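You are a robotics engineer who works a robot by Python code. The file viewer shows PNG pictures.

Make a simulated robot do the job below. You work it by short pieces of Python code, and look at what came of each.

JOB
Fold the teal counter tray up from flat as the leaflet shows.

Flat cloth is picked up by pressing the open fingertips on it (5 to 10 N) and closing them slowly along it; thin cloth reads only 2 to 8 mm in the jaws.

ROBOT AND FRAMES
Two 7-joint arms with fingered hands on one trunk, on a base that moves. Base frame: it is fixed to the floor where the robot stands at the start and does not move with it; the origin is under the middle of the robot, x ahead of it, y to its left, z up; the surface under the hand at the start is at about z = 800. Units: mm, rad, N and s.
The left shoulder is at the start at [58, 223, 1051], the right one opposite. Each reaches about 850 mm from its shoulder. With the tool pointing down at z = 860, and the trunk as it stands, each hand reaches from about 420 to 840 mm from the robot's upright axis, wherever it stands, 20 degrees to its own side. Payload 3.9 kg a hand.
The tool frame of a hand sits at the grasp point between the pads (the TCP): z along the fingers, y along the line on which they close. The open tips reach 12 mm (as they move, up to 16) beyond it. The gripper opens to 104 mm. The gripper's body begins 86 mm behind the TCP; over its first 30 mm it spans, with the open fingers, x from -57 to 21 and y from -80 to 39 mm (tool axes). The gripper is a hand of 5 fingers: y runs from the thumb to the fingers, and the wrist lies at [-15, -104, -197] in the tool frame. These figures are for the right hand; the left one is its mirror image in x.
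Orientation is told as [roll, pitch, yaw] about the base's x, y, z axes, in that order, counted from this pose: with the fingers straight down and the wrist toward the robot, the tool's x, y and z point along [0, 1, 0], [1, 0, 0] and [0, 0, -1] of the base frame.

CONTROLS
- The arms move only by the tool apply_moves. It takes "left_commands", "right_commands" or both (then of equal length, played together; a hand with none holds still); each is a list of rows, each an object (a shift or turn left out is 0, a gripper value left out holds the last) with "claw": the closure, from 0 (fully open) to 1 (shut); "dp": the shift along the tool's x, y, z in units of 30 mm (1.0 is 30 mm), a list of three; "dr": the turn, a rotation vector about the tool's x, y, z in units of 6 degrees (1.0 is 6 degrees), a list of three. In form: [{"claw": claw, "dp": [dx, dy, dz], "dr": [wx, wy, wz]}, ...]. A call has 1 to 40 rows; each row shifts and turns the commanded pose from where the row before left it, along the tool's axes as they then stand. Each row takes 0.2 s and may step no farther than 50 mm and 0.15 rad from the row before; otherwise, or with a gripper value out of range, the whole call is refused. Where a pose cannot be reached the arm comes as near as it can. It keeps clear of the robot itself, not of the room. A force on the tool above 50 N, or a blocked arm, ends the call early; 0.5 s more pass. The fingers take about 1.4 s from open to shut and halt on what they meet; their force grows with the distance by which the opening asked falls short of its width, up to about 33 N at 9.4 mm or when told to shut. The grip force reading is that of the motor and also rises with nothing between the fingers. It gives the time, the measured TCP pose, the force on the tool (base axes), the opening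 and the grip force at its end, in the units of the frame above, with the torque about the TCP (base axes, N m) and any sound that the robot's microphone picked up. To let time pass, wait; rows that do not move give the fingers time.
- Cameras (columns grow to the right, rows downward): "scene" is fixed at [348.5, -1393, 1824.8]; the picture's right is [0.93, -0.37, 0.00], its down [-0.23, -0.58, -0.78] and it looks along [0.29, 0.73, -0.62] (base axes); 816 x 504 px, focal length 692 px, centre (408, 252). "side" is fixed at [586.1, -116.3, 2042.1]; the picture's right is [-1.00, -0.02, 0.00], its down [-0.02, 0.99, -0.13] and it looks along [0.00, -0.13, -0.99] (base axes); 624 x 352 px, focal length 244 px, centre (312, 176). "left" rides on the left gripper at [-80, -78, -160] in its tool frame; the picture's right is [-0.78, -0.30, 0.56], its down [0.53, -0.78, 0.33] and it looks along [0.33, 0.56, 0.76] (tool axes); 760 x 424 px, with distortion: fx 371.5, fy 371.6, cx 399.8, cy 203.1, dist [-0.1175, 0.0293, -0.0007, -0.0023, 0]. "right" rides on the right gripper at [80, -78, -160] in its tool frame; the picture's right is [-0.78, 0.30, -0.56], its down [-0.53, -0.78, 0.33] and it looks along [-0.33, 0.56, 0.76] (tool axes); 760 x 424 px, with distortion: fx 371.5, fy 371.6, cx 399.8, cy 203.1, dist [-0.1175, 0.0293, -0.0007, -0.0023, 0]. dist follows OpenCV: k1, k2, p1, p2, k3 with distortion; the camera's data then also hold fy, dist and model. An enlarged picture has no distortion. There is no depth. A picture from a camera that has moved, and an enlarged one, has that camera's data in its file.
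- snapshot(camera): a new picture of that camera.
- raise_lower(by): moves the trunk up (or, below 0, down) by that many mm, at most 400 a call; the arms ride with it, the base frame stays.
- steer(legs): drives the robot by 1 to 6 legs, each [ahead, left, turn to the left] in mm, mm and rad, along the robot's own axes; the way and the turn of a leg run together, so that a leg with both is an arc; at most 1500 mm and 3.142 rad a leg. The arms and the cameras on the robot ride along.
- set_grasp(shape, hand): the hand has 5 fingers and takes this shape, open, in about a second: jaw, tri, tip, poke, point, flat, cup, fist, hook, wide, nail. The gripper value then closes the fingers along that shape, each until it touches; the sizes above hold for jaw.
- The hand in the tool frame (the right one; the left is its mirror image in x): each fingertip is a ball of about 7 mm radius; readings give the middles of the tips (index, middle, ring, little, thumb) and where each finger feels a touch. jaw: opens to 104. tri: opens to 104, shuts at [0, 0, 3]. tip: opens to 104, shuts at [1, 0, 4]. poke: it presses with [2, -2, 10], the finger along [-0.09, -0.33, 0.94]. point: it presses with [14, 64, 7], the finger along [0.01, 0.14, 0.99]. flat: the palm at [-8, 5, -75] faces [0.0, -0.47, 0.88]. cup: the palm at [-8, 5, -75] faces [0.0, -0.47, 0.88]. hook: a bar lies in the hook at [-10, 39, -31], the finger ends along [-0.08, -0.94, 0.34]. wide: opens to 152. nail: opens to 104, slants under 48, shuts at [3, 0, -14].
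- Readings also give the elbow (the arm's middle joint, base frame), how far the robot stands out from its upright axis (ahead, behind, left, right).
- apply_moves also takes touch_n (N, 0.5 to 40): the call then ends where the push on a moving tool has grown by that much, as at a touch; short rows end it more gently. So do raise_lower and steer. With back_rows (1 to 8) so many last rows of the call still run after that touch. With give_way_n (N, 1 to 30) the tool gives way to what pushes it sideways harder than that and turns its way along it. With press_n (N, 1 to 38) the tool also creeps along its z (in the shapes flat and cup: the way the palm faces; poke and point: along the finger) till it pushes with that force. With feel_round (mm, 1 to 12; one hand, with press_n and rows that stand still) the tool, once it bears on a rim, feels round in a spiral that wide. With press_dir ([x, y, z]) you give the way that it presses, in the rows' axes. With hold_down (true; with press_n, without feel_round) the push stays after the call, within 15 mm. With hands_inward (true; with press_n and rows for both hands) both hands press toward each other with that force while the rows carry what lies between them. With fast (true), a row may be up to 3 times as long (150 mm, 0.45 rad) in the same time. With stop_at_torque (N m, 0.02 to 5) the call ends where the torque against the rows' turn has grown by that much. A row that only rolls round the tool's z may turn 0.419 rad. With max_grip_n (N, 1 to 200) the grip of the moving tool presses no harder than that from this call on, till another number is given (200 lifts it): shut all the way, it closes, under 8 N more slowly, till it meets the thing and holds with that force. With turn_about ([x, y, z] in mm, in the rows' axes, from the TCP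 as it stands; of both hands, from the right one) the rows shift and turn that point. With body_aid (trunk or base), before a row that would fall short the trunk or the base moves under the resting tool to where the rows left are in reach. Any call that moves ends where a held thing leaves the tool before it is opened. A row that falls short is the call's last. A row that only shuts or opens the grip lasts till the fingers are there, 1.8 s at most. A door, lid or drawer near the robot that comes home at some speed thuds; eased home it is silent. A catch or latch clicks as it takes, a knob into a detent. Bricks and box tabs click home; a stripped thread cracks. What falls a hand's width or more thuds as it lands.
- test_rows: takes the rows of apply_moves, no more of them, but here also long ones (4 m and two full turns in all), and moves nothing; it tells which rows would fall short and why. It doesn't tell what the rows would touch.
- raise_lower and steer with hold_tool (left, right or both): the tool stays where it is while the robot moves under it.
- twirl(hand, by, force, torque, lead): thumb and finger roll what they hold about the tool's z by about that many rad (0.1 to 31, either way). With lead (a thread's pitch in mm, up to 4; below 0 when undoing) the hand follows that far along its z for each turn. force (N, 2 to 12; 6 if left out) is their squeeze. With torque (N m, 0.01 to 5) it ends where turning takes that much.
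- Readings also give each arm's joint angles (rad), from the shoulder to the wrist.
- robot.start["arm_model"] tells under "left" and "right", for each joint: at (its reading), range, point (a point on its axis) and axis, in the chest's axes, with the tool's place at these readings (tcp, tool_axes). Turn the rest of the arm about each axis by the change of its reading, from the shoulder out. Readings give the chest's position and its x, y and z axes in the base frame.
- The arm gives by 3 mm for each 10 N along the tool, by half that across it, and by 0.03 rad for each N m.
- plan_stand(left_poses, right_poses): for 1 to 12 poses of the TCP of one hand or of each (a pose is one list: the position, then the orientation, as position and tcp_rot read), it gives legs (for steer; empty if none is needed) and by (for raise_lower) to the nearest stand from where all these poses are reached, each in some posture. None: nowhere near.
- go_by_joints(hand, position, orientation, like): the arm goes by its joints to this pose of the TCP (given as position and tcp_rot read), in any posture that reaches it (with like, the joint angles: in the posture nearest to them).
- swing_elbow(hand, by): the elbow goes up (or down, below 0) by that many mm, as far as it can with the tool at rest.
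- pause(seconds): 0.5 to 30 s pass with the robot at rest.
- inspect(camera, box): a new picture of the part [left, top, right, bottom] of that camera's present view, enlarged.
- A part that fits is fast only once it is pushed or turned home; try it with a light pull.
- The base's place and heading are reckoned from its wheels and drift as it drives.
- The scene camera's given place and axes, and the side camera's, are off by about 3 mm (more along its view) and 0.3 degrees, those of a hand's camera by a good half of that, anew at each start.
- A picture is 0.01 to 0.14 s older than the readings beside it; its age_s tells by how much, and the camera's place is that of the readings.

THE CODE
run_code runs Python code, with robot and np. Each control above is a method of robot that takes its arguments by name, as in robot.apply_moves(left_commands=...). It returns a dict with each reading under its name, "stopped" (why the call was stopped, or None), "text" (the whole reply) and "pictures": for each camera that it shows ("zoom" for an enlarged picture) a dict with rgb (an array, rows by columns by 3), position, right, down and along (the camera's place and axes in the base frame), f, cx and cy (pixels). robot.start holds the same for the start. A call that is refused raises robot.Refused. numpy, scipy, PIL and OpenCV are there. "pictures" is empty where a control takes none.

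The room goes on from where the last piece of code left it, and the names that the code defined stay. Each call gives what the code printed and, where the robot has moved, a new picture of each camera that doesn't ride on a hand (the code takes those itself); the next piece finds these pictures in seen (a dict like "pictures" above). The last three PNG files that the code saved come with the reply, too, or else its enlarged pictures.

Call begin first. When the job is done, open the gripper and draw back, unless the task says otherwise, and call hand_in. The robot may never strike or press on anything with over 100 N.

Request:
begin()

```text
The code runs in /workdir/runs/start0.
t: 0.0
left_position: [538.5, 275.8, 1080.2]
left_tcp_rot: [0.0, 0.002, 0.001]
left_ft_force: [0.0, -0.4, 1.1]
left_ft_torque: [0.03, 0.01, 0.0]
left_grip_width: 103.6
left_finger_force: 0.1
left_shape: jaw
left_fingertips: [[-5.7, 57.9, 2.8], [11.0, 59.0, 4.3], [28.1, 60.5, 0.2], [42.5, 56.7, -19.2], [1.0, -59.1, 1.8]]
left_joint angles: [1.628, 0.723, -0.585, 1.714, 1.04, -2.011, 0.592]
left_elbow: [311.6, 429.7, 1041.5]
right_position: [482.2, -153.9, 1068.8]
right_tcp_rot: [0.001, 0.002, 0.0]
right_ft_force: [-0.7, 0.2, -0.3]
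right_ft_torque: [0.01, 0.0, 0.0]
right_grip_width: 103.4
right_finger_force: 0.1
right_shape: jaw
right_fingertips: [[5.7, 57.4, 3.1], [-11.1, 58.5, 3.9], [-27.9, 59.2, 0.0], [-42.8, 57.1, -18.5], [-0.2, -58.8, 2.5]]
right_joint angles: [1.85, 0.661, -0.949, 1.948, -1.881, 1.958, -2.047]
right_elbow: [324.0, -411.3, 1093.8]
trunk travel left (down, up): [-175.0, 216.0]
robot x, y, heading: [0.9, -1.1, -0.003]
stands out: [614.0, 423.0, 512.0, 487.0]
chest position: [21.9, 0.6, 1056.6]
chest axes: [[0.9857, -0.0001, -0.1687], [0.0, 1.0, -0.0004], [0.1687, 0.0004, 0.9857]]
at 0 s; pictures: scene, side
```

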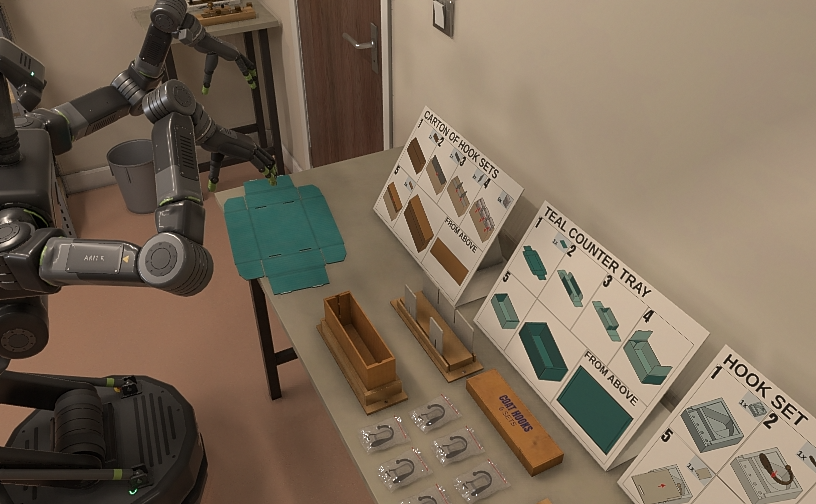

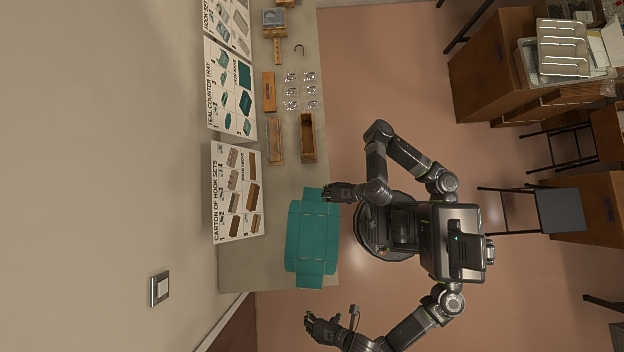

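```python
from PIL import Image
import os
def save(p,name):
    Image.fromarray(p['rgb']).save(name)
r=robot.inspect(camera='scene',box=[465,190,725,480]); save(r['pictures']['zoom'],'a.png'); print(r['text'])
r=robot.inspect(camera='scene',box=[205,160,365,310]); save(r['pictures']['zoom'],'b.png')
r=robot.inspect(camera='side',box=[260,175,360,300]); save(r['pictures']['zoom'],'c.png')
print(r['pictures']['zoom'].keys(), r['pictures']['zoom']['rgb'].shape)
print(robot.start.keys())
print(robot.start['arm_model'])
```

```text
1.74 times; it has an f, cx and cy of its own
dict_keys(['position', 'right', 'down', 'along', 'f', 'cx', 'cy', 'age_s', 'rgb']) (352, 624, 3)
dict_keys(['stopped', 'text', 't', 'left_position', 'left_tcp_rot', 'left_ft_force', 'left_ft_torque', 'left_grip_width', 'left_finger_force', 'left_shape', 'left_fingertips', 'left_joint angles', 'left_elbow', 'right_position', 'right_tcp_rot', 'right_ft_force', 'right_ft_torque', 'right_grip_width', 'right_finger_force', 'right_shape', 'right_fingertips', 'right_joint angles', 'right_elbow', 'trunk travel left (down, up)', 'robot x, y, heading', 'stands out', 'chest position', 'chest axes', 'pictures', 'arm_model'])
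{'left': {'at': [1.62892, 0.72274, -0.58538, 1.71444, 1.03952, -2.01044, 0.59167], 'range': [[-1.15192, 2.96706], [-0.40143, 2.56563], [-2.56563, 2.56563], [0.03491, 2.51327], [-2.86234, 2.86234], [-2.00713, 2.00713], [-3.00197, 3.00197]], 'point': [[37.5, 153.1, 0.4], [37.5, 222.7, 0.4], [111.1, 287.7, 4.9], [289.1, 431.1, 32.4], [324.6, 394.1, 116.9], [366.5, 290.2, 289.3], [406.6, 290.2, 251.7]], 'axis': [[0.0001, -1.0, -0.0004], [-0.0603, -0.0004, 0.9982], [-0.7486, -0.6615, -0.0455], [0.5836, -0.6249, -0.5185], [-0.2042, 0.5051, -0.8385], [-0.3819, -0.8298, -0.4069], [-0.7287, -0.0004, 0.6848]], 'slides': [False, False, False, False, False, False, False], 'tcp': [503.0, 275.3, 112.7], 'tool_axes': [[-0.0001, 1.0, 0.0005], [0.9855, 0.0, 0.1699], [0.1699, 0.0005, -0.9855]]}, 'right': {'at': [1.85057, 0.66148, -0.94894, 1.94796, -1.88129, 1.95808, -2.04797], 'range': [[-1.15192, 2.96706], [-0.40143, 2.56563], [-2.56563, 2.56563], [0.03491, 2.51327], [-2.86234, 2.86234], [-2.00713, 2.00713], [-3.00197, 3.00197]], 'point': [[37.6, -153.9, 0.3], [37.6, -223.4, 0.3], [112.1, -283.8, 21.8], [292.2, -411.9, 86.1], [310.2, -339.0, 150.3], [313.5, -169.9, 267.3], [353.6, -169.9, 229.6]], 'axis': [[0.0001, -1.0, -0.0004], [0.2782, 0.0004, -0.9605], [0.758, -0.6143, 0.2193], [-0.5698, -0.46, 0.681], [0.016, 0.8223, 0.5688], [-0.6083, 0.4595, -0.6472], [0.7288, 0.0003, -0.6848]], 'slides': [False, False, False, False, False, False, False], 'tcp': [449.9, -154.8, 90.7], 'tool_axes': [[0.0, 1.0, 0.0004], [0.9855, -0.0001, 0.1699], [0.1699, 0.0004, -0.9855]]}}
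at 0 s; pictures: a.png, b.png, c.png
```

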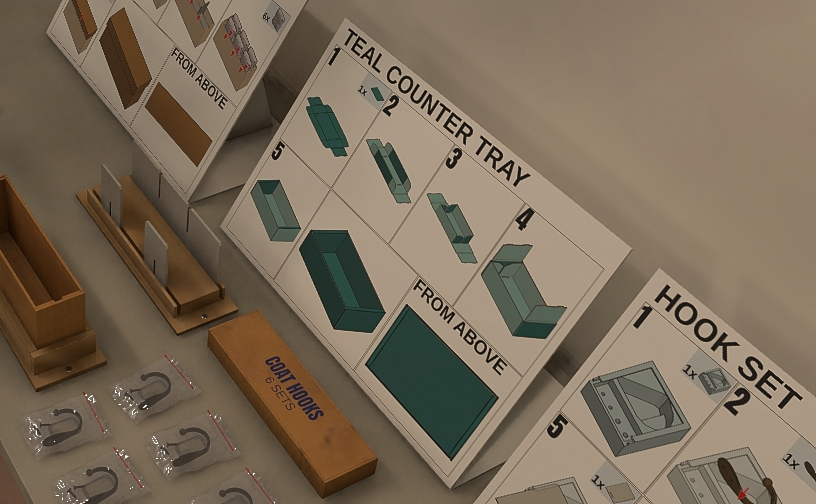

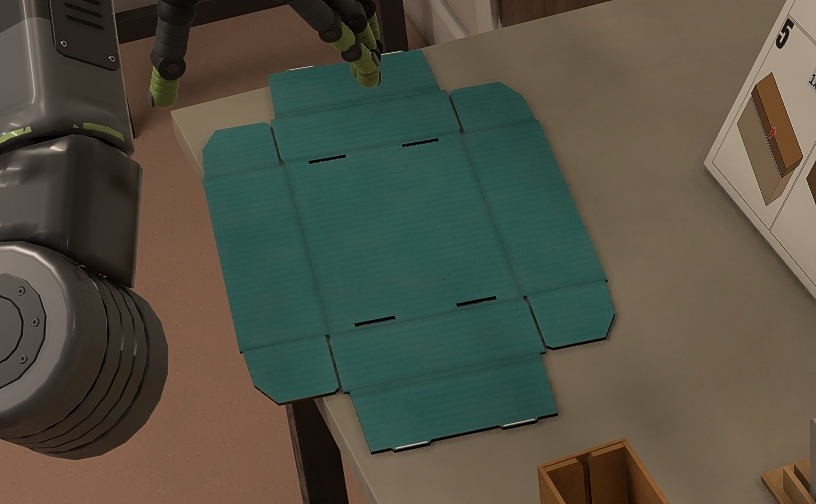

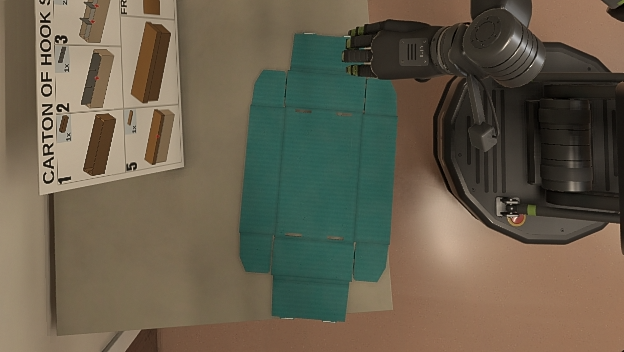

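```python
r=robot.inspect(camera='scene',box=[505,225,605,315]); save(r['pictures']['zoom'],'a.png'); print(r['text'])
r=robot.inspect(camera='scene',box=[575,290,685,395]); save(r['pictures']['zoom'],'b.png')
r=robot.inspect(camera='scene',box=[480,280,590,390]); save(r['pictures']['zoom'],'c.png')
```

```text
5.60 times; it has an f, cx and cy of its own
at 0 s; pictures: a.png, b.png, c.png
```

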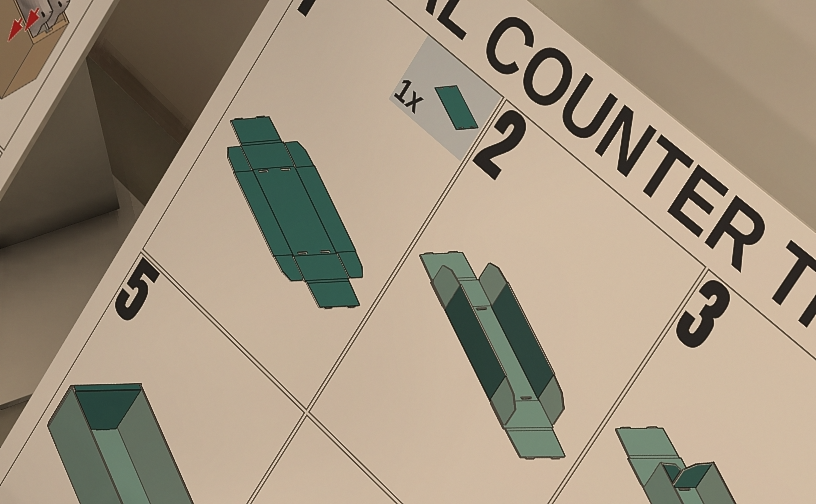

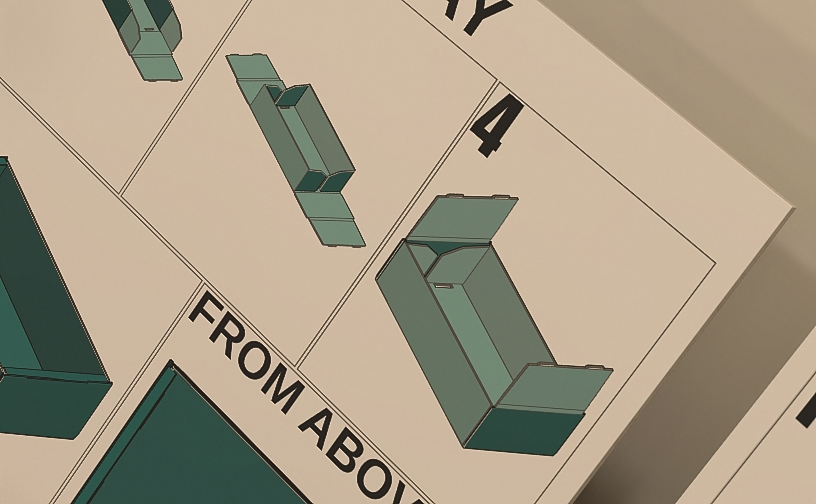

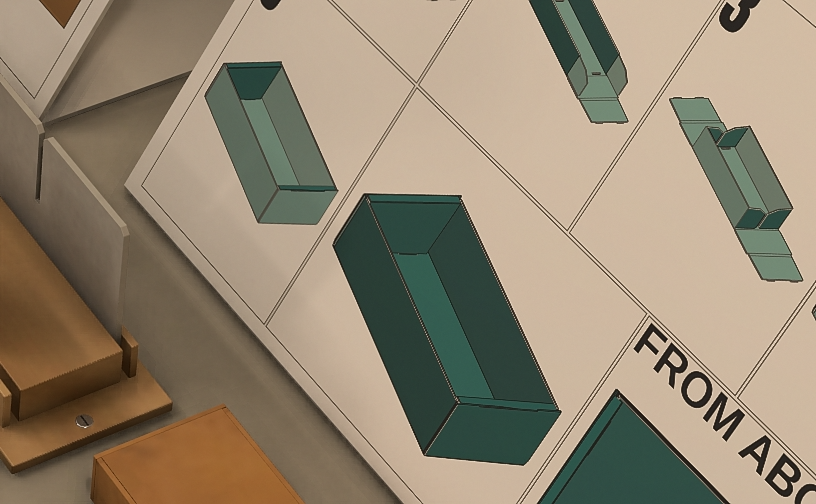

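```python
import cv2
from scipy.spatial.transform import Rotation as Rot
rl=robot.snapshot(camera='left'); rr=robot.snapshot(camera='right')
save(rl['pictures']['left'],'a.png'); save(rr['pictures']['right'],'b.png')
for k,v in rl['pictures']['left'].items():
    if k!='rgb': print(k,v)
for c in ['scene','side']:
    print({k:v for k,v in robot.start['pictures'][c].items() if k!='rgb'})
r=robot.inspect(camera='side',box=[275,180,350,295]); zs=r['pictures']['zoom']; save(zs,'c.png')
```

```text
position [ 460.9  195.5 1242.1]
right [-0.2961 -0.7767 -0.5559]
down [-0.7773  0.5342 -0.3322]
along [ 0.5551  0.3338 -0.7619]
f 371.5
cx 399.8
cy 203.1
fy 371.6
dist [-0.1175  0.0293 -0.0007 -0.0023  0.    ]
model radial
age_s 0.018
{'position': array([  348.5, -1393. ,  1824.8]), 'right': array([ 0.9282, -0.372 ,  0.    ]), 'down': array([-0.2309, -0.5762, -0.784 ]), 'along': array([ 0.2916,  0.7278, -0.6207]), 'f': 692.4, 'cx': 408.0, 'cy': 252.0, 'age_s': 0.024}
{'position': array([ 586.1, -116.3, 2042.1]), 'right': array([-0.9998, -0.0179,  0.    ]), 'down': array([-0.0177,  0.9917, -0.1277]), 'along': array([ 0.0023, -0.1277, -0.9918]), 'f': 244.0, 'cx': 312.0, 'cy': 176.0, 'age_s': 0.023}
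at 0 s; pictures: a.png, b.png, c.png
```

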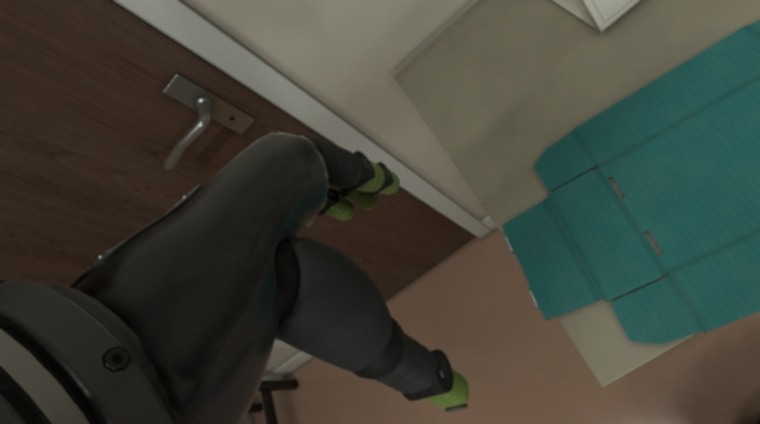

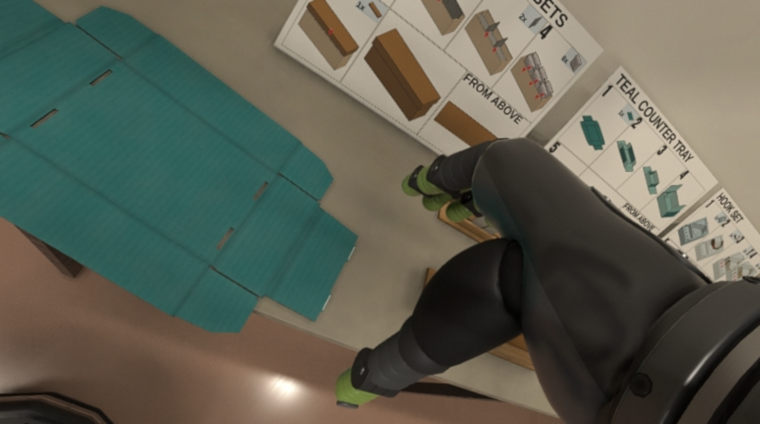

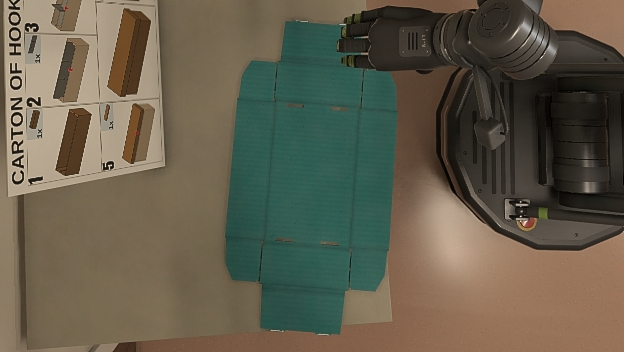

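```python
from PIL import ImageDraw
def proj(p,P):
    P=np.asarray(P,float); d=P-p['position']
    x=d@p['right']; y=d@p['down']; z=d@p['along']
    x=x/z; y=y/z
    if 'dist' in p and p['dist'] is not None:
        k1,k2,p1,p2,k3=p['dist']; r2=x*x+y*y
        rad=1+k1*r2+k2*r2**2+k3*r2**3
        x,y=x*rad+2*p1*x*y+p2*(r2+2*x*x), y*rad+p1*(r2+2*y*y)+2*p2*x*y
    return np.stack([p['cx']+p['f']*x,p['cy']+p.get('fy',p['f'])*y],-1)
def ray(p,u,v):
    x=(u-p['cx'])/p['f']; y=(v-p['cy'])/p.get('fy',p['f'])
    if 'dist' in p and p['dist'] is not None:
        q=cv2.undistortPoints(np.array([[[x,y]]],float),np.eye(3),np.array(p['dist'],float))[0,0]; x,y=q
    d=p['along']+x*p['right']+y*p['down']
    return d/np.linalg.norm(d)
def hit(p,u,v,z=800):
    d=ray(p,u,v); t=(z-p['position'][2])/d[2]
    return p['position']+t*d
def tri(*obs):
    A=np.zeros((3,3)); b=np.zeros(3)
    for p,u,v in obs:
        d=ray(p,u,v); M=np.eye(3)-np.outer(d,d); A+=M; b+=M@p['position']
    X=np.linalg.solve(A,b)
    return X,[round(float(np.linalg.norm(np.cross(X-p['position'],ray(p,u,v)))),1) for p,u,v in obs]
def ortho(p,z=802,xr=(400,780),yr=(-220,380),s=2,grid=50):
    # image: up=+x, left=+y
    W=int((yr[1]-yr[0])*s); H=int((xr[1]-xr[0])*s)
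    uu,vv=np.meshgrid(np.arange(W),np.arange(H))
    P=np.stack([xr[1]-(vv+.5)/s,yr[1]-(uu+.5)/s,np.full(uu.shape,z)],-1)
    q=(proj(p,P)-0.5).astype(np.float32)
    im=cv2.remap(p['rgb'],q[...,0],q[...,1],cv2.INTER_CUBIC)
    im=Image.fromarray(im); d=ImageDraw.Draw(im)
    if grid:
        for x in range(int(np.ceil(xr[0]/grid))*grid,xr[1],grid):
            d.text((2,(xr[1]-x)*s-5),str(x),fill=(255,255,0))
            for y in range(int(np.ceil(yr[0]/grid))*grid,yr[1],grid):
                u=(yr[1]-y)*s; v=(xr[1]-x)*s
                d.line([u-3,v,u+3,v],fill=(255,255,0)); d.line([u,v-3,u,v+3],fill=(255,255,0))
        for y in range(int(np.ceil(yr[0]/grid))*grid,yr[1],grid):
            d.text(((yr[1]-y)*s-8,2),str(y),fill=(255,255,0))
    return im
zc=robot.inspect(camera='scene',box=[205,165,365,305])['pictures']['zoom']
ortho(zc).save('a.png'); ortho(zs).save('b.png'); ortho(rr['pictures']['right']).save('c.png')
```

```text
at 0 s; pictures: a.png, b.png, c.png
```

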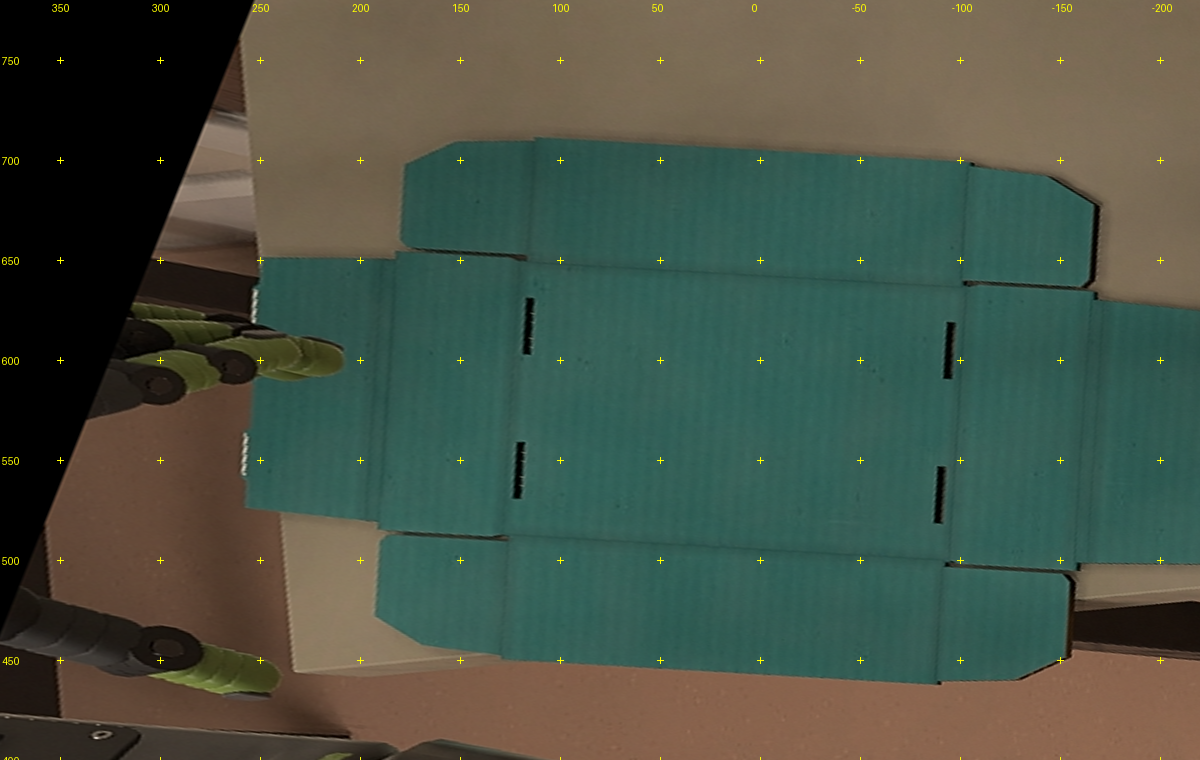

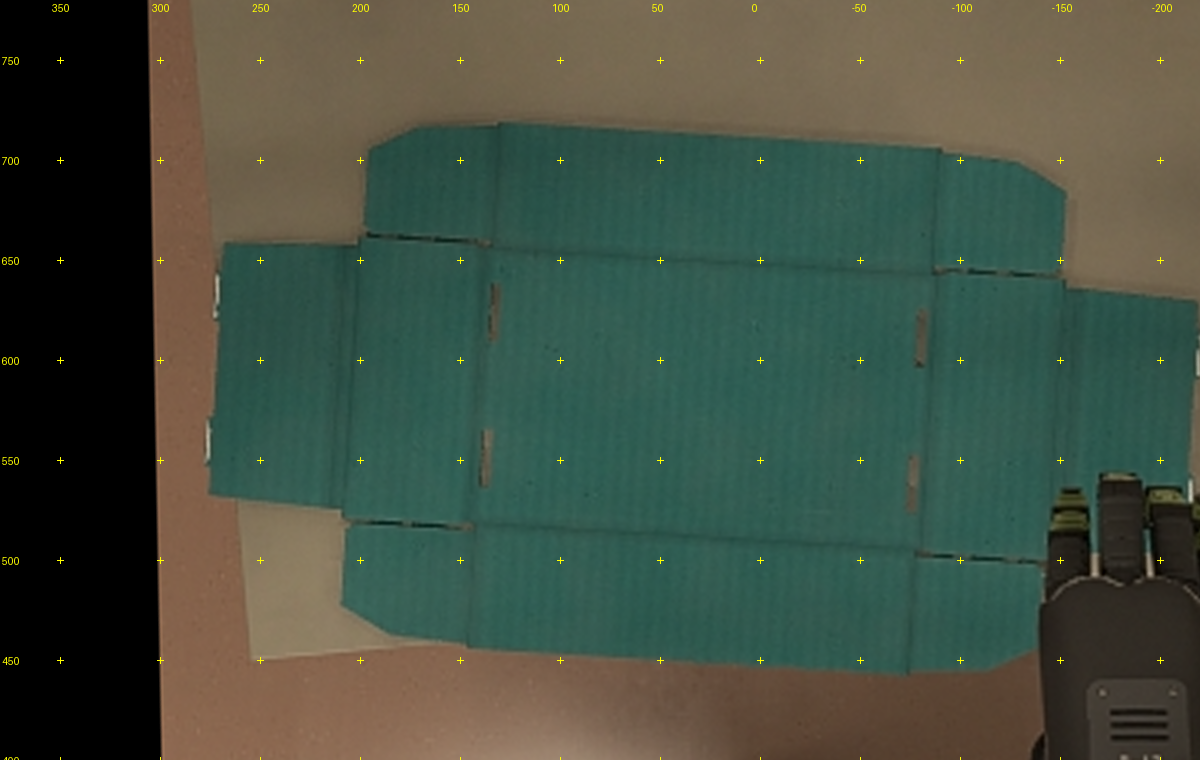

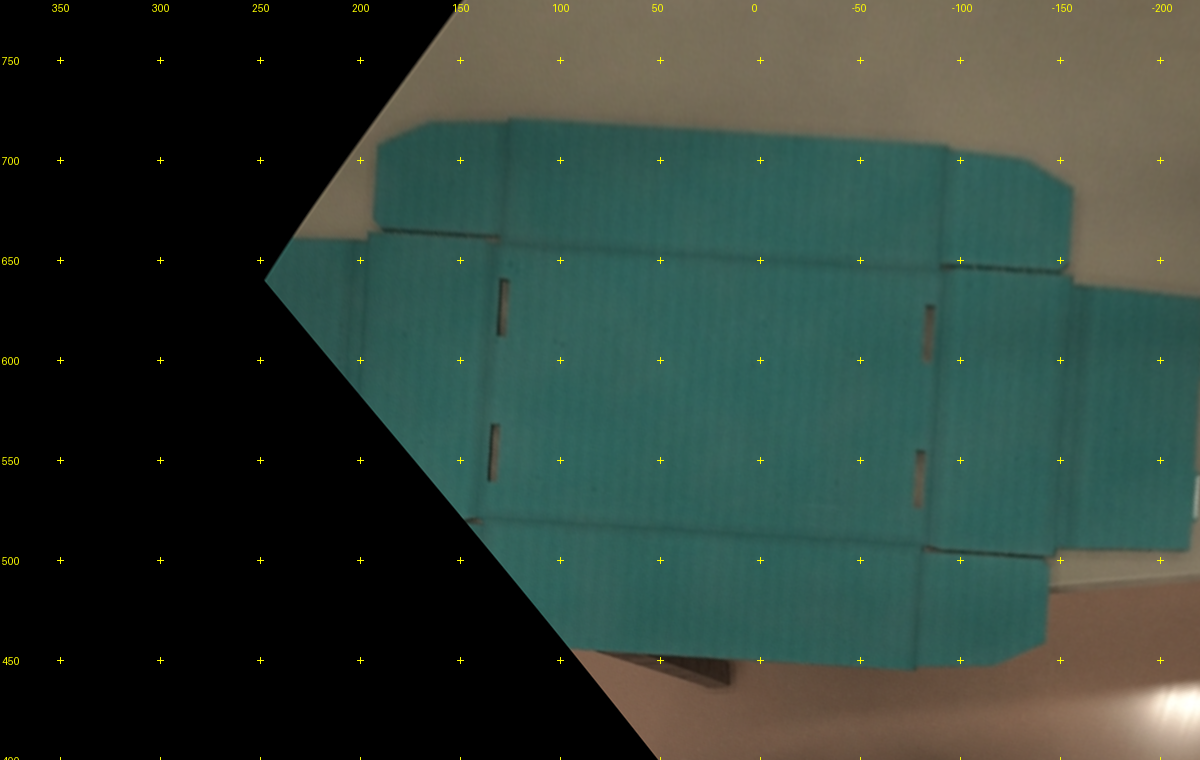

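```python
R0=np.array([[0,1,0],[1,0,0],[0,0,-1.]]).T
def Rof(rpy): return Rot.from_euler('xyz',rpy).as_matrix()@R0
def rpyof(R): return Rot.from_matrix(R@R0.T).as_euler('xyz')
S={'last':robot.start}
def upd(r):
    S['last']=r; return r
def pose(h):
    r=S['last']; return np.array(r[h+'_position'],float),Rof(r[h+'_tcp_rot'])
def brief(r=None,hs=('left','right')):
    r=r or S['last']
    for h in hs:
        print(h,'p',r[h+'_position'],'rot',np.round(np.degrees(r[h+'_tcp_rot']),1),'F',r[h+'_ft_force'],'w',r[h+'_grip_width'],'gf',r[h+'_finger_force'])
    if r['stopped']: print('STOPPED',r['stopped'])
    for l in r['text'].split('\n'):
        if any(w in l.lower() for w in ['sound','click','short','touch','thud','heard']): print('  >',l)
ims=[]
for sh in ['point','poke','nail','flat','hook','wide']:
    r=upd(robot.set_grasp(shape=sh,hand='right'))
    print(sh,r['right_fingertips'],r['right_grip_width'])
    z=robot.inspect(camera='scene',box=[170,90,310,210])['pictures']['zoom']
    ims.append(Image.fromarray(z['rgb']).crop((110,0,706,504)))
W=Image.new('RGB',(596*3,1008))
for i,im in enumerate(ims): W.paste(im,((i%3)*596,(i//3)*504))
W.save('a.png')
print(r['text'])
```

```text
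point [[14.5, 67.0, -1.9], [-10.1, -7.1, -55.2], [-25.3, -11.1, -56.1], [-37.2, -11.1, -62.4], [15.6, 39.2, -25.0]] 0.0
poke [[1.8, 3.0, 4.2], [-8.8, -2.5, -44.3], [-25.0, -8.0, -49.5], [-38.0, -8.9, -56.7], [11.3, -0.7, -37.0]] 0.0
nail [[-0.3, 52.9, 3.5], [-8.2, -3.6, -47.5], [-25.4, -7.1, -55.0], [-37.0, -7.7, -61.4], [1.4, -55.7, 1.8]] 93.7
flat [[10.7, 93.3, -21.1], [-11.2, 99.0, -12.6], [-31.8, 90.0, -16.6], [-56.1, 67.0, -28.2], [46.2, 52.7, -45.2]] 0.0
hook [[8.6, 34.0, -13.8], [-10.7, 40.6, -8.0], [-28.1, 34.3, -15.0], [-47.5, 25.0, -28.6], [48.9, 49.1, -42.9]] 39.9
wide [[5.5, 82.0, -14.2], [-12.1, 79.3, -12.3], [-27.2, 77.5, -13.3], [-45.9, 73.9, -33.1], [6.1, -78.2, -9.0]] 127.9
t: 7.0
left_position: [538.3, 275.7, 1079.9]
left_tcp_rot: [0.0, 0.002, 0.001]
left_ft_force: [0.4, -0.4, -0.2]
left_ft_torque: [-0.03, 0.03, 0.0]
left_grip_width: 103.6
left_finger_force: 0.0
left_shape: jaw
left_fingertips: [[-5.7, 57.9, 2.8], [11.0, 59.0, 4.3], [28.1, 60.5, 0.2], [42.5, 56.7, -19.2], [1.0, -59.1, 1.8]]
left_joint angles: [1.628, 0.723, -0.585, 1.714, 1.04, -2.011, 0.592]
left_elbow: [311.6, 429.7, 1041.5]
right_position: [482.1, -154.1, 1068.8]
right_tcp_rot: [0.001, 0.002, 0.0]
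right_ft_force: [-0.4, 0.5, 0.6]
right_ft_torque: [0.04, 0.02, 0.02]
right_grip_width: 127.9
right_finger_force: 0.0
right_shape: wide
right_fingertips: [[5.5, 82.0, -14.2], [-12.1, 79.3, -12.3], [-27.2, 77.5, -13.3], [-45.9, 73.9, -33.1], [6.1, -78.2, -9.0]]
right_joint angles: [1.85, 0.661, -0.949, 1.948, -1.88, 1.958, -2.049]
right_elbow: [321.3, -413.4, 1091.7]
trunk travel left (down, up): [-175.0, 216.0]
robot x, y, heading: [0.9, -1.1, -0.003]
stands out: [614.0, 423.0, 512.0, 487.0]
chest position: [21.8, 0.6, 1056.6]
chest axes: [[0.9857, -0.0001, -0.1687], [0.0, 1.0, -0.0004], [0.1687, 0.0004, 0.9857]]
at 7 s; pictures: scene, side, a.png
```

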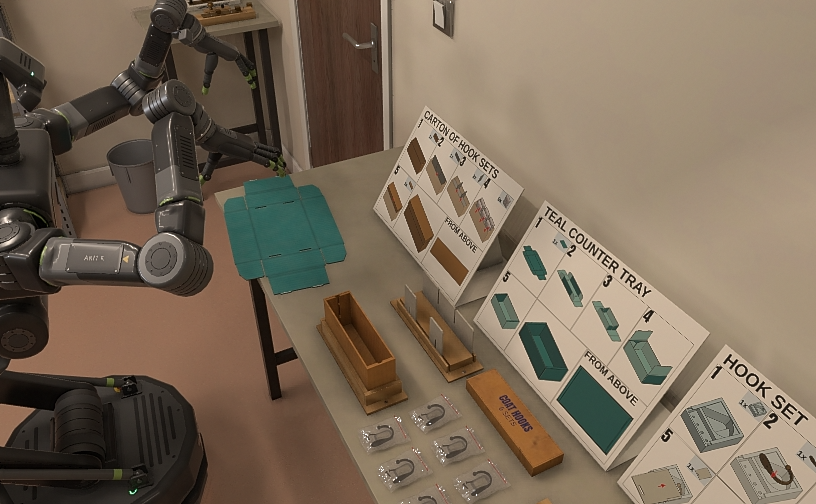

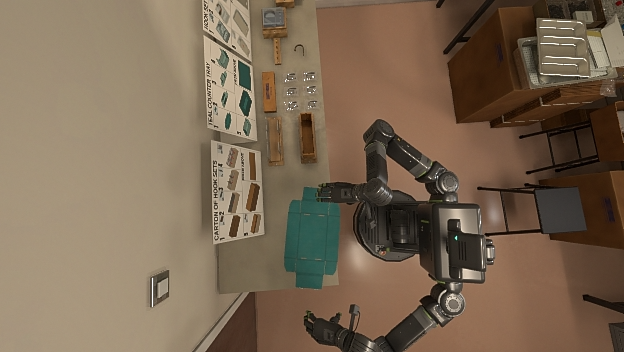

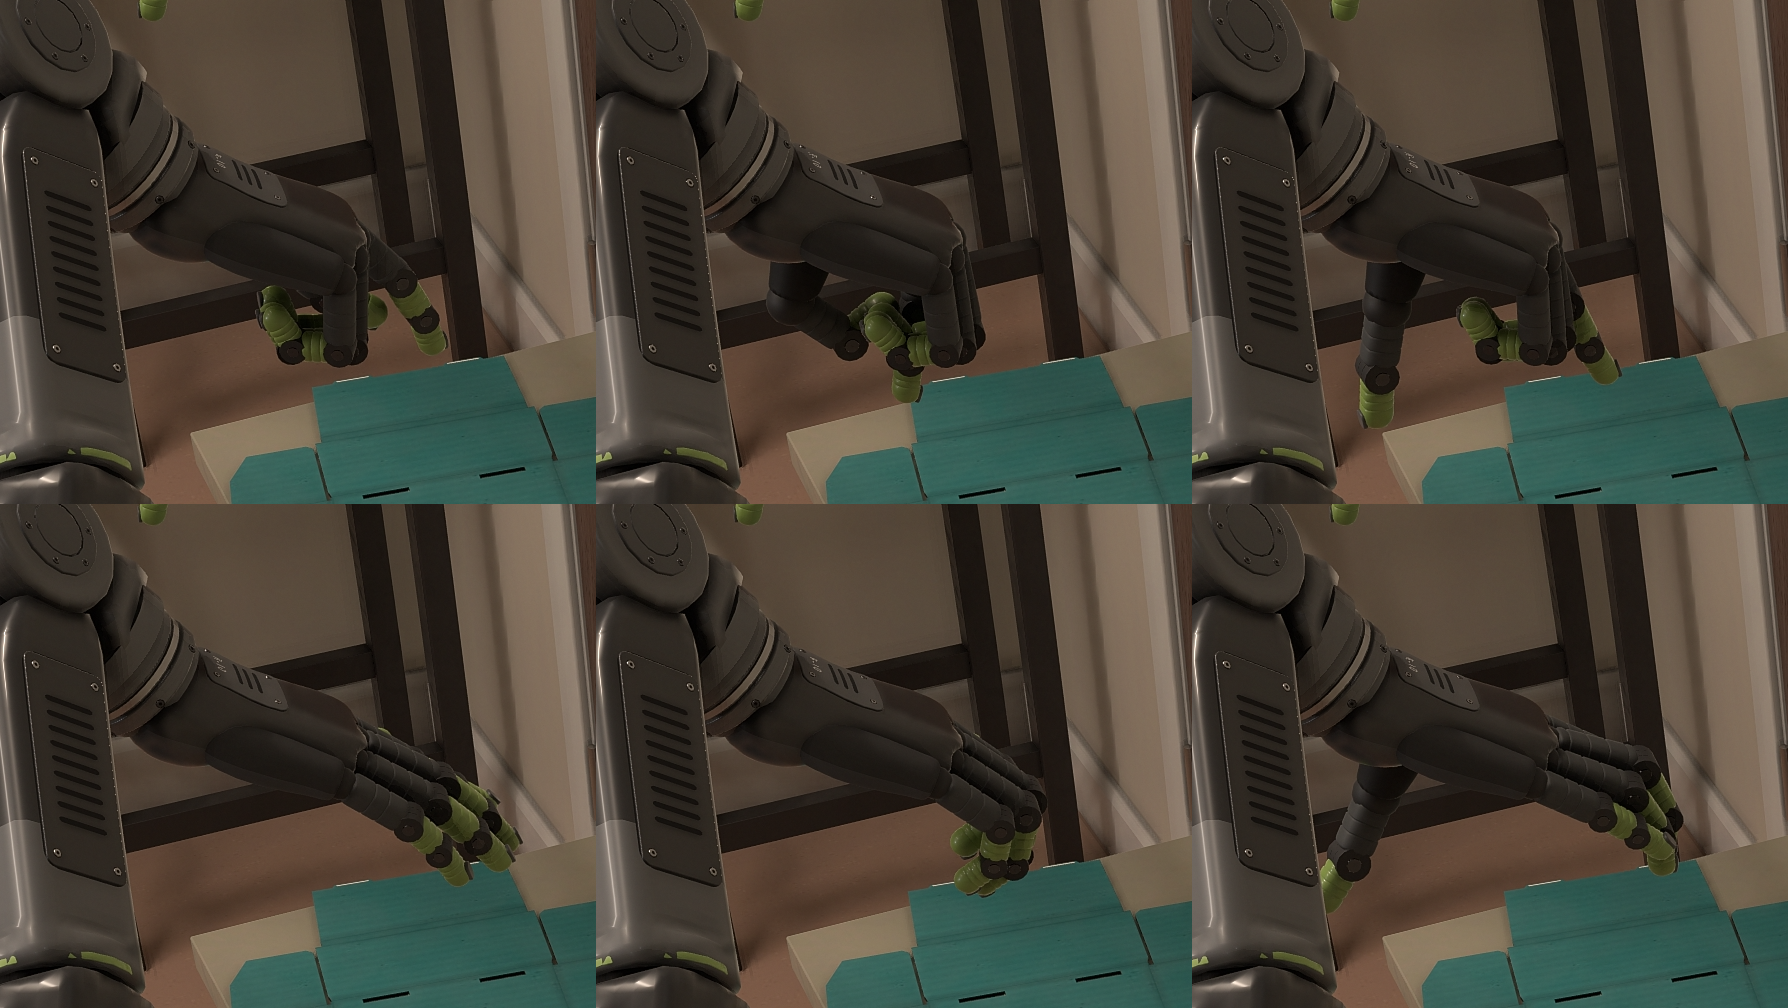

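```python
from scipy.spatial.transform import Slerp
D=np.radians
def Rd(r,p,y): return Rof(D([r,p,y]))
def interp(p0,Ra,p1,Rb,n):
    rv=Rot.from_matrix(Ra.T@Rb).as_rotvec()
    return [(p0+(p1-p0)*k/n, Ra@Rot.from_rotvec(rv*k/n).as_matrix()) for k in range(1,n+1)]
def nsteps(p0,Ra,p1,Rb,step,astep):
    return max(1,int(np.ceil(np.linalg.norm(p1-p0)/step)),int(np.ceil(Rot.from_matrix(Ra.T@Rb).magnitude()/astep)))
def torows(p,R,seq,claw=None):
    rows=[]
    for it in seq:
        q,Q=it[0],it[1]
        row={'dp':(R.T@(np.asarray(q,float)-p)/30).tolist(),'dr':(Rot.from_matrix(R.T@Q).as_rotvec()/D(6)).tolist()}
        c=it[2] if len(it)>2 and it[2] is not None else claw
        if c is not None: row['claw']=float(c)
        rows.append(row); p,R=np.asarray(q,float),Q
    return rows
def densify(p,R,wps,step=25,astep=0.1):
    seq=[]
    for w in wps:
        q=np.asarray(w[0],float); Q=R if w[1] is None else w[1]
        seq+=[(a,b,(w[2] if len(w)>2 else None)) for a,b in interp(p,R,q,Q,nsteps(p,R,q,Q,step,astep))]; p,R=q,Q
    return seq
def test(h,wps,step=200,astep=0.6):
    p,R=pose(h); rows=torows(p,R,densify(p,R,wps,step,astep))
    r=robot.test_rows(**{h+'_commands':rows}); return r['text']
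def move(h,wps,step=25,astep=0.1,claw=None,quiet=False,**kw):
    p,R=pose(h); seq=densify(p,R,wps,step,astep); rows=torows(p,R,seq,claw)
    for i in range(0,len(rows),40):
        r=upd(robot.apply_moves(**{h+'_commands':rows[i:i+40]},**kw))
        if r['stopped']: break
    if not quiet:
        brief(r,(h,)); print('   err',np.round(pose(h)[0]-seq[-1][0],1),round(np.degrees(Rot.from_matrix(pose(h)[1].T@seq[-1][1]).magnitude()),1))
    return r
def tips(h):
    p,R=pose(h); return p+np.array(S['last'][h+'_fingertips'])@R.T
def at(pt,tool_pt,R): return np.asarray(pt,float)-R@np.asarray(tool_pt,float)
print(test('left',[([583,60,900],Rd(0,0,-90)),([583,60,812],None)]))
print(test('left',[([583,60,900],Rd(0,0,-60)),([583,60,812],None)]))
Rr=Rd(0,0,0)
print(test('right',[(at([440,-40,900],[-11,99,-12.6],Rr),Rr),(at([455,-40,780],[-11,99,-12.6],Rr),Rr)]))
Rr=Rd(0,0,30)
print(test('right',[(at([440,-40,900],[-11,99,-12.6],Rr),Rr),(at([455,-40,780],[-11,99,-12.6],Rr),Rr)]))
print(test('right',[([583,-30,900],Rd(0,0,90)),([583,-30,812],None)]))
z=robot.inspect(camera='side',box=[200,60,480,352])['pictures']['zoom']
ortho(robot.snapshot(camera='side')['pictures']['side'],800,(200,1150),(-700,600),1,100).save('a.png')
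```

```text
every row is in reach
left fingertips at the last pose, as now bent (base frame): [[576.0, 2.0, 811.0], [593.0, 1.0, 810.0], [610.0, 0.0, 814.0], [625.0, 3.0, 833.0], [582.0, 119.0, 812.0]]
every row is in reach
left fingertips at the last pose, as now bent (base frame): [[605.0, 7.0, 811.0], [621.0, 14.0, 810.0], [636.0, 22.0, 814.0], [647.0, 32.0, 833.0], [552.0, 111.0, 812.0]]
every row is in reach
right fingertips at the last pose, as now bent (base frame): [[437.0, -24.0, 782.0], [438.0, -41.0, 781.0], [438.0, -57.0, 785.0], [432.0, -76.0, 806.0], [271.0, -28.0, 781.0]]
right hand would fall short: row 2, 3 (row 2: joint 4 at its end (1 is at the shoulder); short by 20.0 mm and 0.035 rad; another posture of the arm reaches the last pose; with body_aid the robot looks for a place from which the rows are in reach)
right fingertips at the last pose, as now bent (base frame): [[431.0, -34.0, 782.0], [440.0, -49.0, 781.0], [448.0, -62.0, 785.0], [453.0, -82.0, 806.0], [289.0, -121.0, 781.0]]
right hand would fall short: row 2, 3, 4 (row 2: joint 7 at its end (1 is at the shoulder); short by 21.0 mm and 0.14 rad; another posture of the arm reaches the last pose; with body_aid the robot looks for a place from which the rows are in reach)
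right fingertips at the last pose, as now bent (base frame): [[576.0, 51.0, 827.0], [593.0, 52.0, 826.0], [609.0, 52.0, 830.0], [628.0, 46.0, 851.0], [580.0, -115.0, 826.0]]
at 7 s; pictures: scene, side, a.png
```

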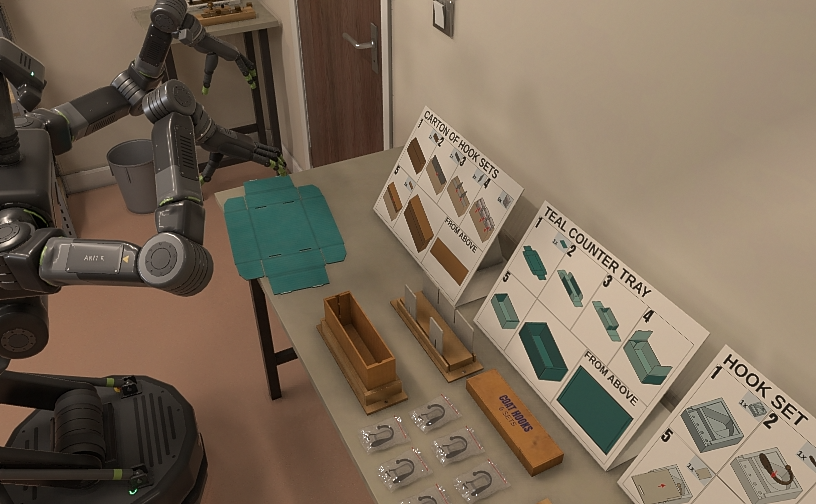

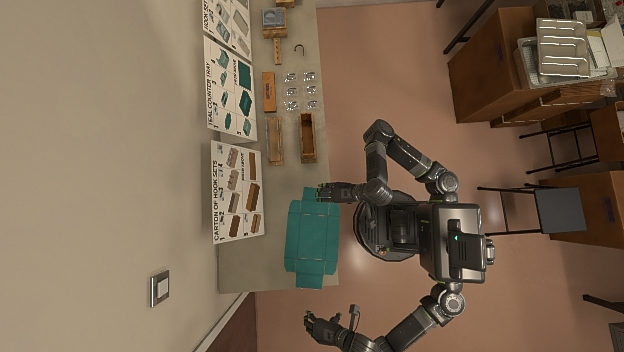

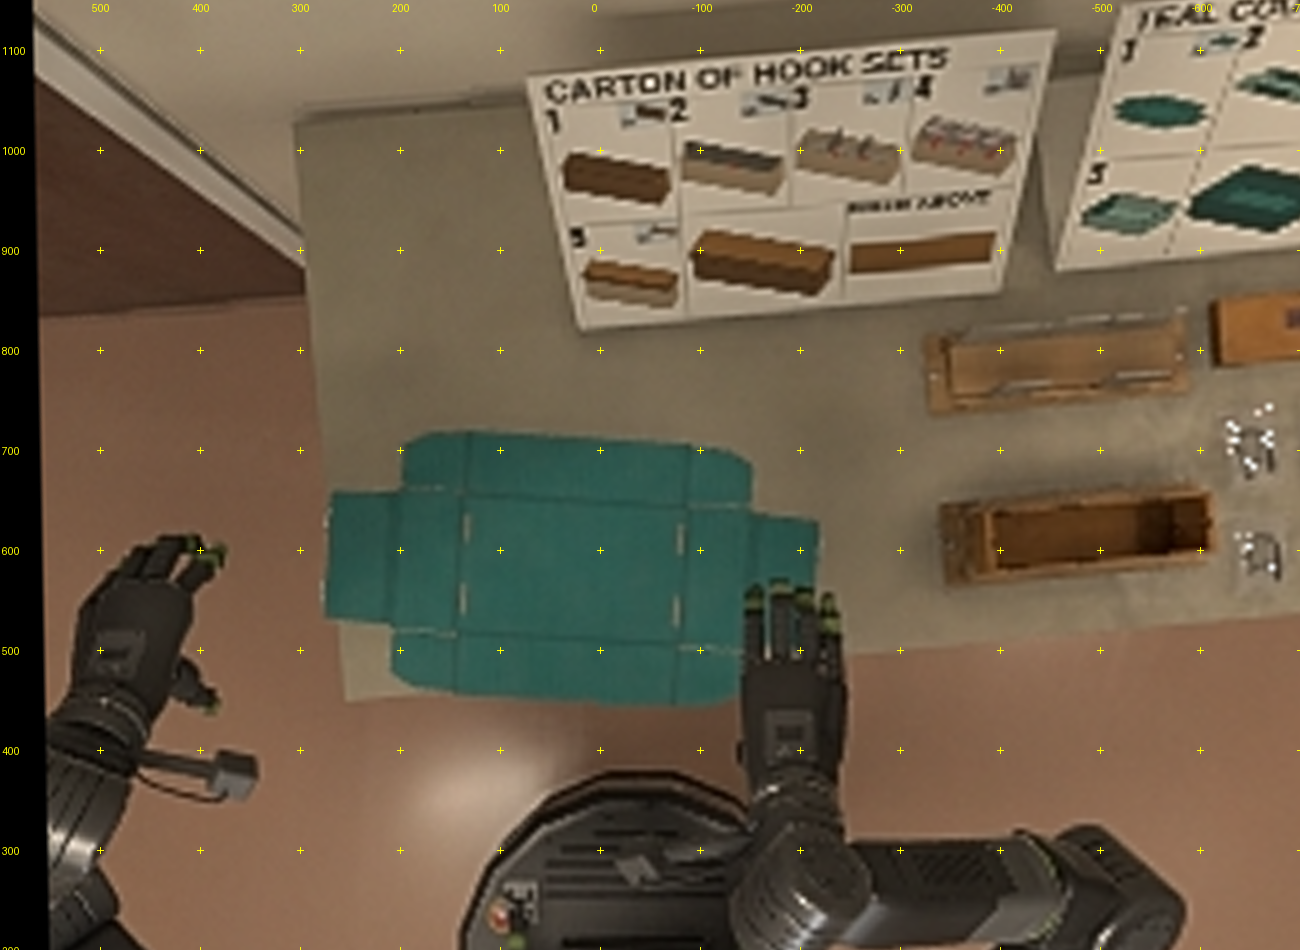

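```python
upd(robot.set_grasp(shape='flat',hand='right'))
try:
    r=upd(robot.go_by_joints(hand='right',position=[480,-200,1050],orientation=[0,0,0.3],like=[1.85,0.661,-0.949,1.948,1.26,-1.958,1.094]))
    brief(r); print(r['right_joint angles'])
except robot.Refused as e: print('refused',e)
RL=Rd(0,0,-93.4)
move('left',[([590,200,950],Rd(0,0,-45)),([590,60,900],RL),([590,60,835],RL)])
print(S['last']['left_joint angles'], S['last']['left_elbow'])
save(robot.snapshot(camera='left')['pictures']['left'],'a.png')
```

```text
left p [538.4, 275.4, 1080.2] rot [0.  0.1 0.1] F [0.3, 0.4, 0.3] w 103.6 gf 0.2
right p [479.6, -200.1, 1050.2] rot [-0.1 -0.1 17.1] F [-0.3, -0.8, -0.4] w 96.1 gf 0.0
[1.864, 0.916, -1.023, 1.976, 1.445, -1.663, 0.724]
left p [590.8, 60.4, 836.3] rot [ -0.1   0.2 -93.6] F [-0.1, 0.2, 0.1] w 103.6 gf 0.1
   err [0.8 0.4 1.3] 0.3
[1.367, 0.307, -0.852, 1.122, 1.506, -1.553, -0.965] [358.7, 306.1, 948.0]
at 19 s; pictures: scene, side, a.png
```

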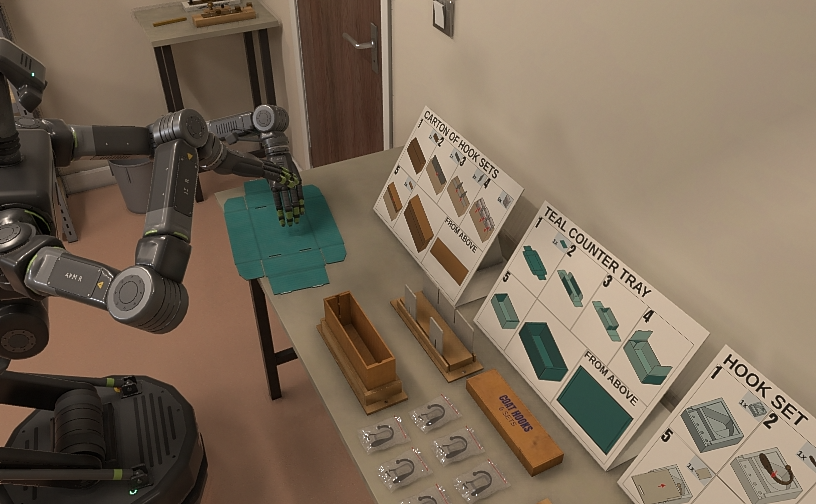

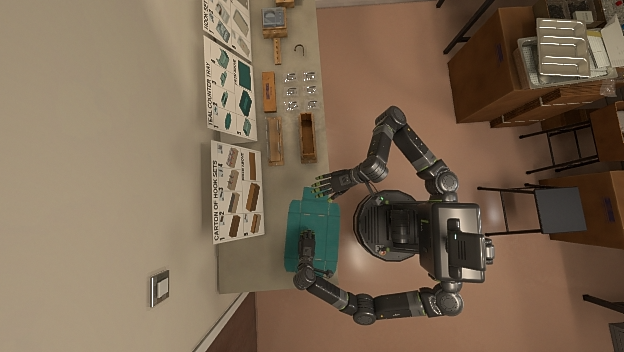

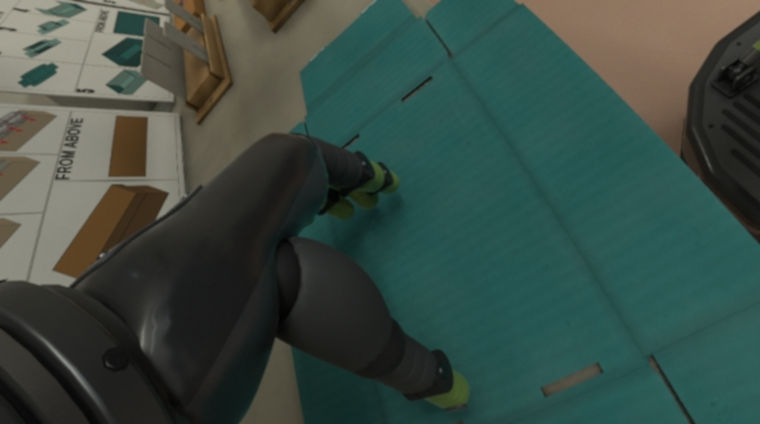

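```python
pl0=robot.snapshot(camera='left')['pictures']['left']
r=move('left',[([592,50,805],RL)],step=2,touch_n=3)
print(r['text'])
print(tips('left').round(1))
pl1=robot.snapshot(camera='left')['pictures']['left']
ortho(pl0,803).save('a.png')
```

```text
left p [591.3, 52.7, 813.8] rot [  0.2   0.  -93.6] F [-0.6, 0.5, 0.5] w 103.7 gf 0.1
STOPPED stopped in row 14 (left hand): the force on the tool changed by as much as was asked; the commanded pose now lies on the row's line, as far along as the tool got
  > left_touch: [-, [7.1, 62.0, 11.7], -, -, -]
   err [-0.7  2.7  8.8] 0.3
t: 22.7
left_position: [591.3, 52.7, 813.8]
left_tcp_rot: [0.004, 0.0, -1.633]
left_ft_force: [-0.6, 0.5, 0.5]
left_ft_torque: [-0.04, 0.02, -0.01]
left_grip_width: 103.7
left_finger_force: 0.1
left_shape: jaw
left_fingertips: [[-5.7, 57.9, 2.8], [11.0, 59.0, 4.3], [28.1, 60.5, 0.2], [42.5, 56.7, -19.2], [1.0, -59.1, 1.8]]
left_touch: [-, [7.1, 62.0, 11.7], -, -, -]
left_joint angles: [1.332, 0.293, -0.857, 1.114, 1.485, -1.517, -0.988]
left_elbow: [356.8, 303.6, 935.2]
right_position: [479.7, -199.9, 1048.2]
right_tcp_rot: [-0.002, -0.001, 0.298]
right_ft_force: [0.7, 0.6, -0.3]
right_ft_torque: [-0.01, 0.0, 0.0]
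right_grip_width: 96.1
right_finger_force: 0.0
right_shape: flat
right_fingertips: [[11.7, 96.0, -24.5], [-10.8, 106.1, -20.2], [-32.0, 97.5, -24.6], [-54.3, 75.6, -35.3], [41.2, 56.5, -46.9]]
right_joint angles: [1.841, 0.911, -1.002, 1.979, 1.435, -1.672, 0.723]
right_elbow: [270.7, -470.6, 1083.5]
left joints allow a turn about the tool's z of: [0.698, -3.665]
trunk travel left (down, up): [-175.0, 217.0]
robot x, y, heading: [0.9, -1.1, -0.003]
stands out: [664.0, 423.0, 383.0, 550.0]
chest position: [21.1, -0.7, 1056.0]
chest axes: [[0.9855, 0.0001, -0.1698], [0.0, 1.0, 0.0008], [0.1698, -0.0008, 0.9855]]
stopped in row 14 (left hand): the force on the tool changed by as much as was asked; the commanded pose now lies on the row's line, as far along as the tool got
[[582.   -4.7 811. ]
 [598.6  -6.9 809.5]
 [615.6  -9.4 813.7]
 [630.1  -6.5 833.2]
 [596.  111.6 812. ]]
at 23 s; pictures: scene, side, a.png
```

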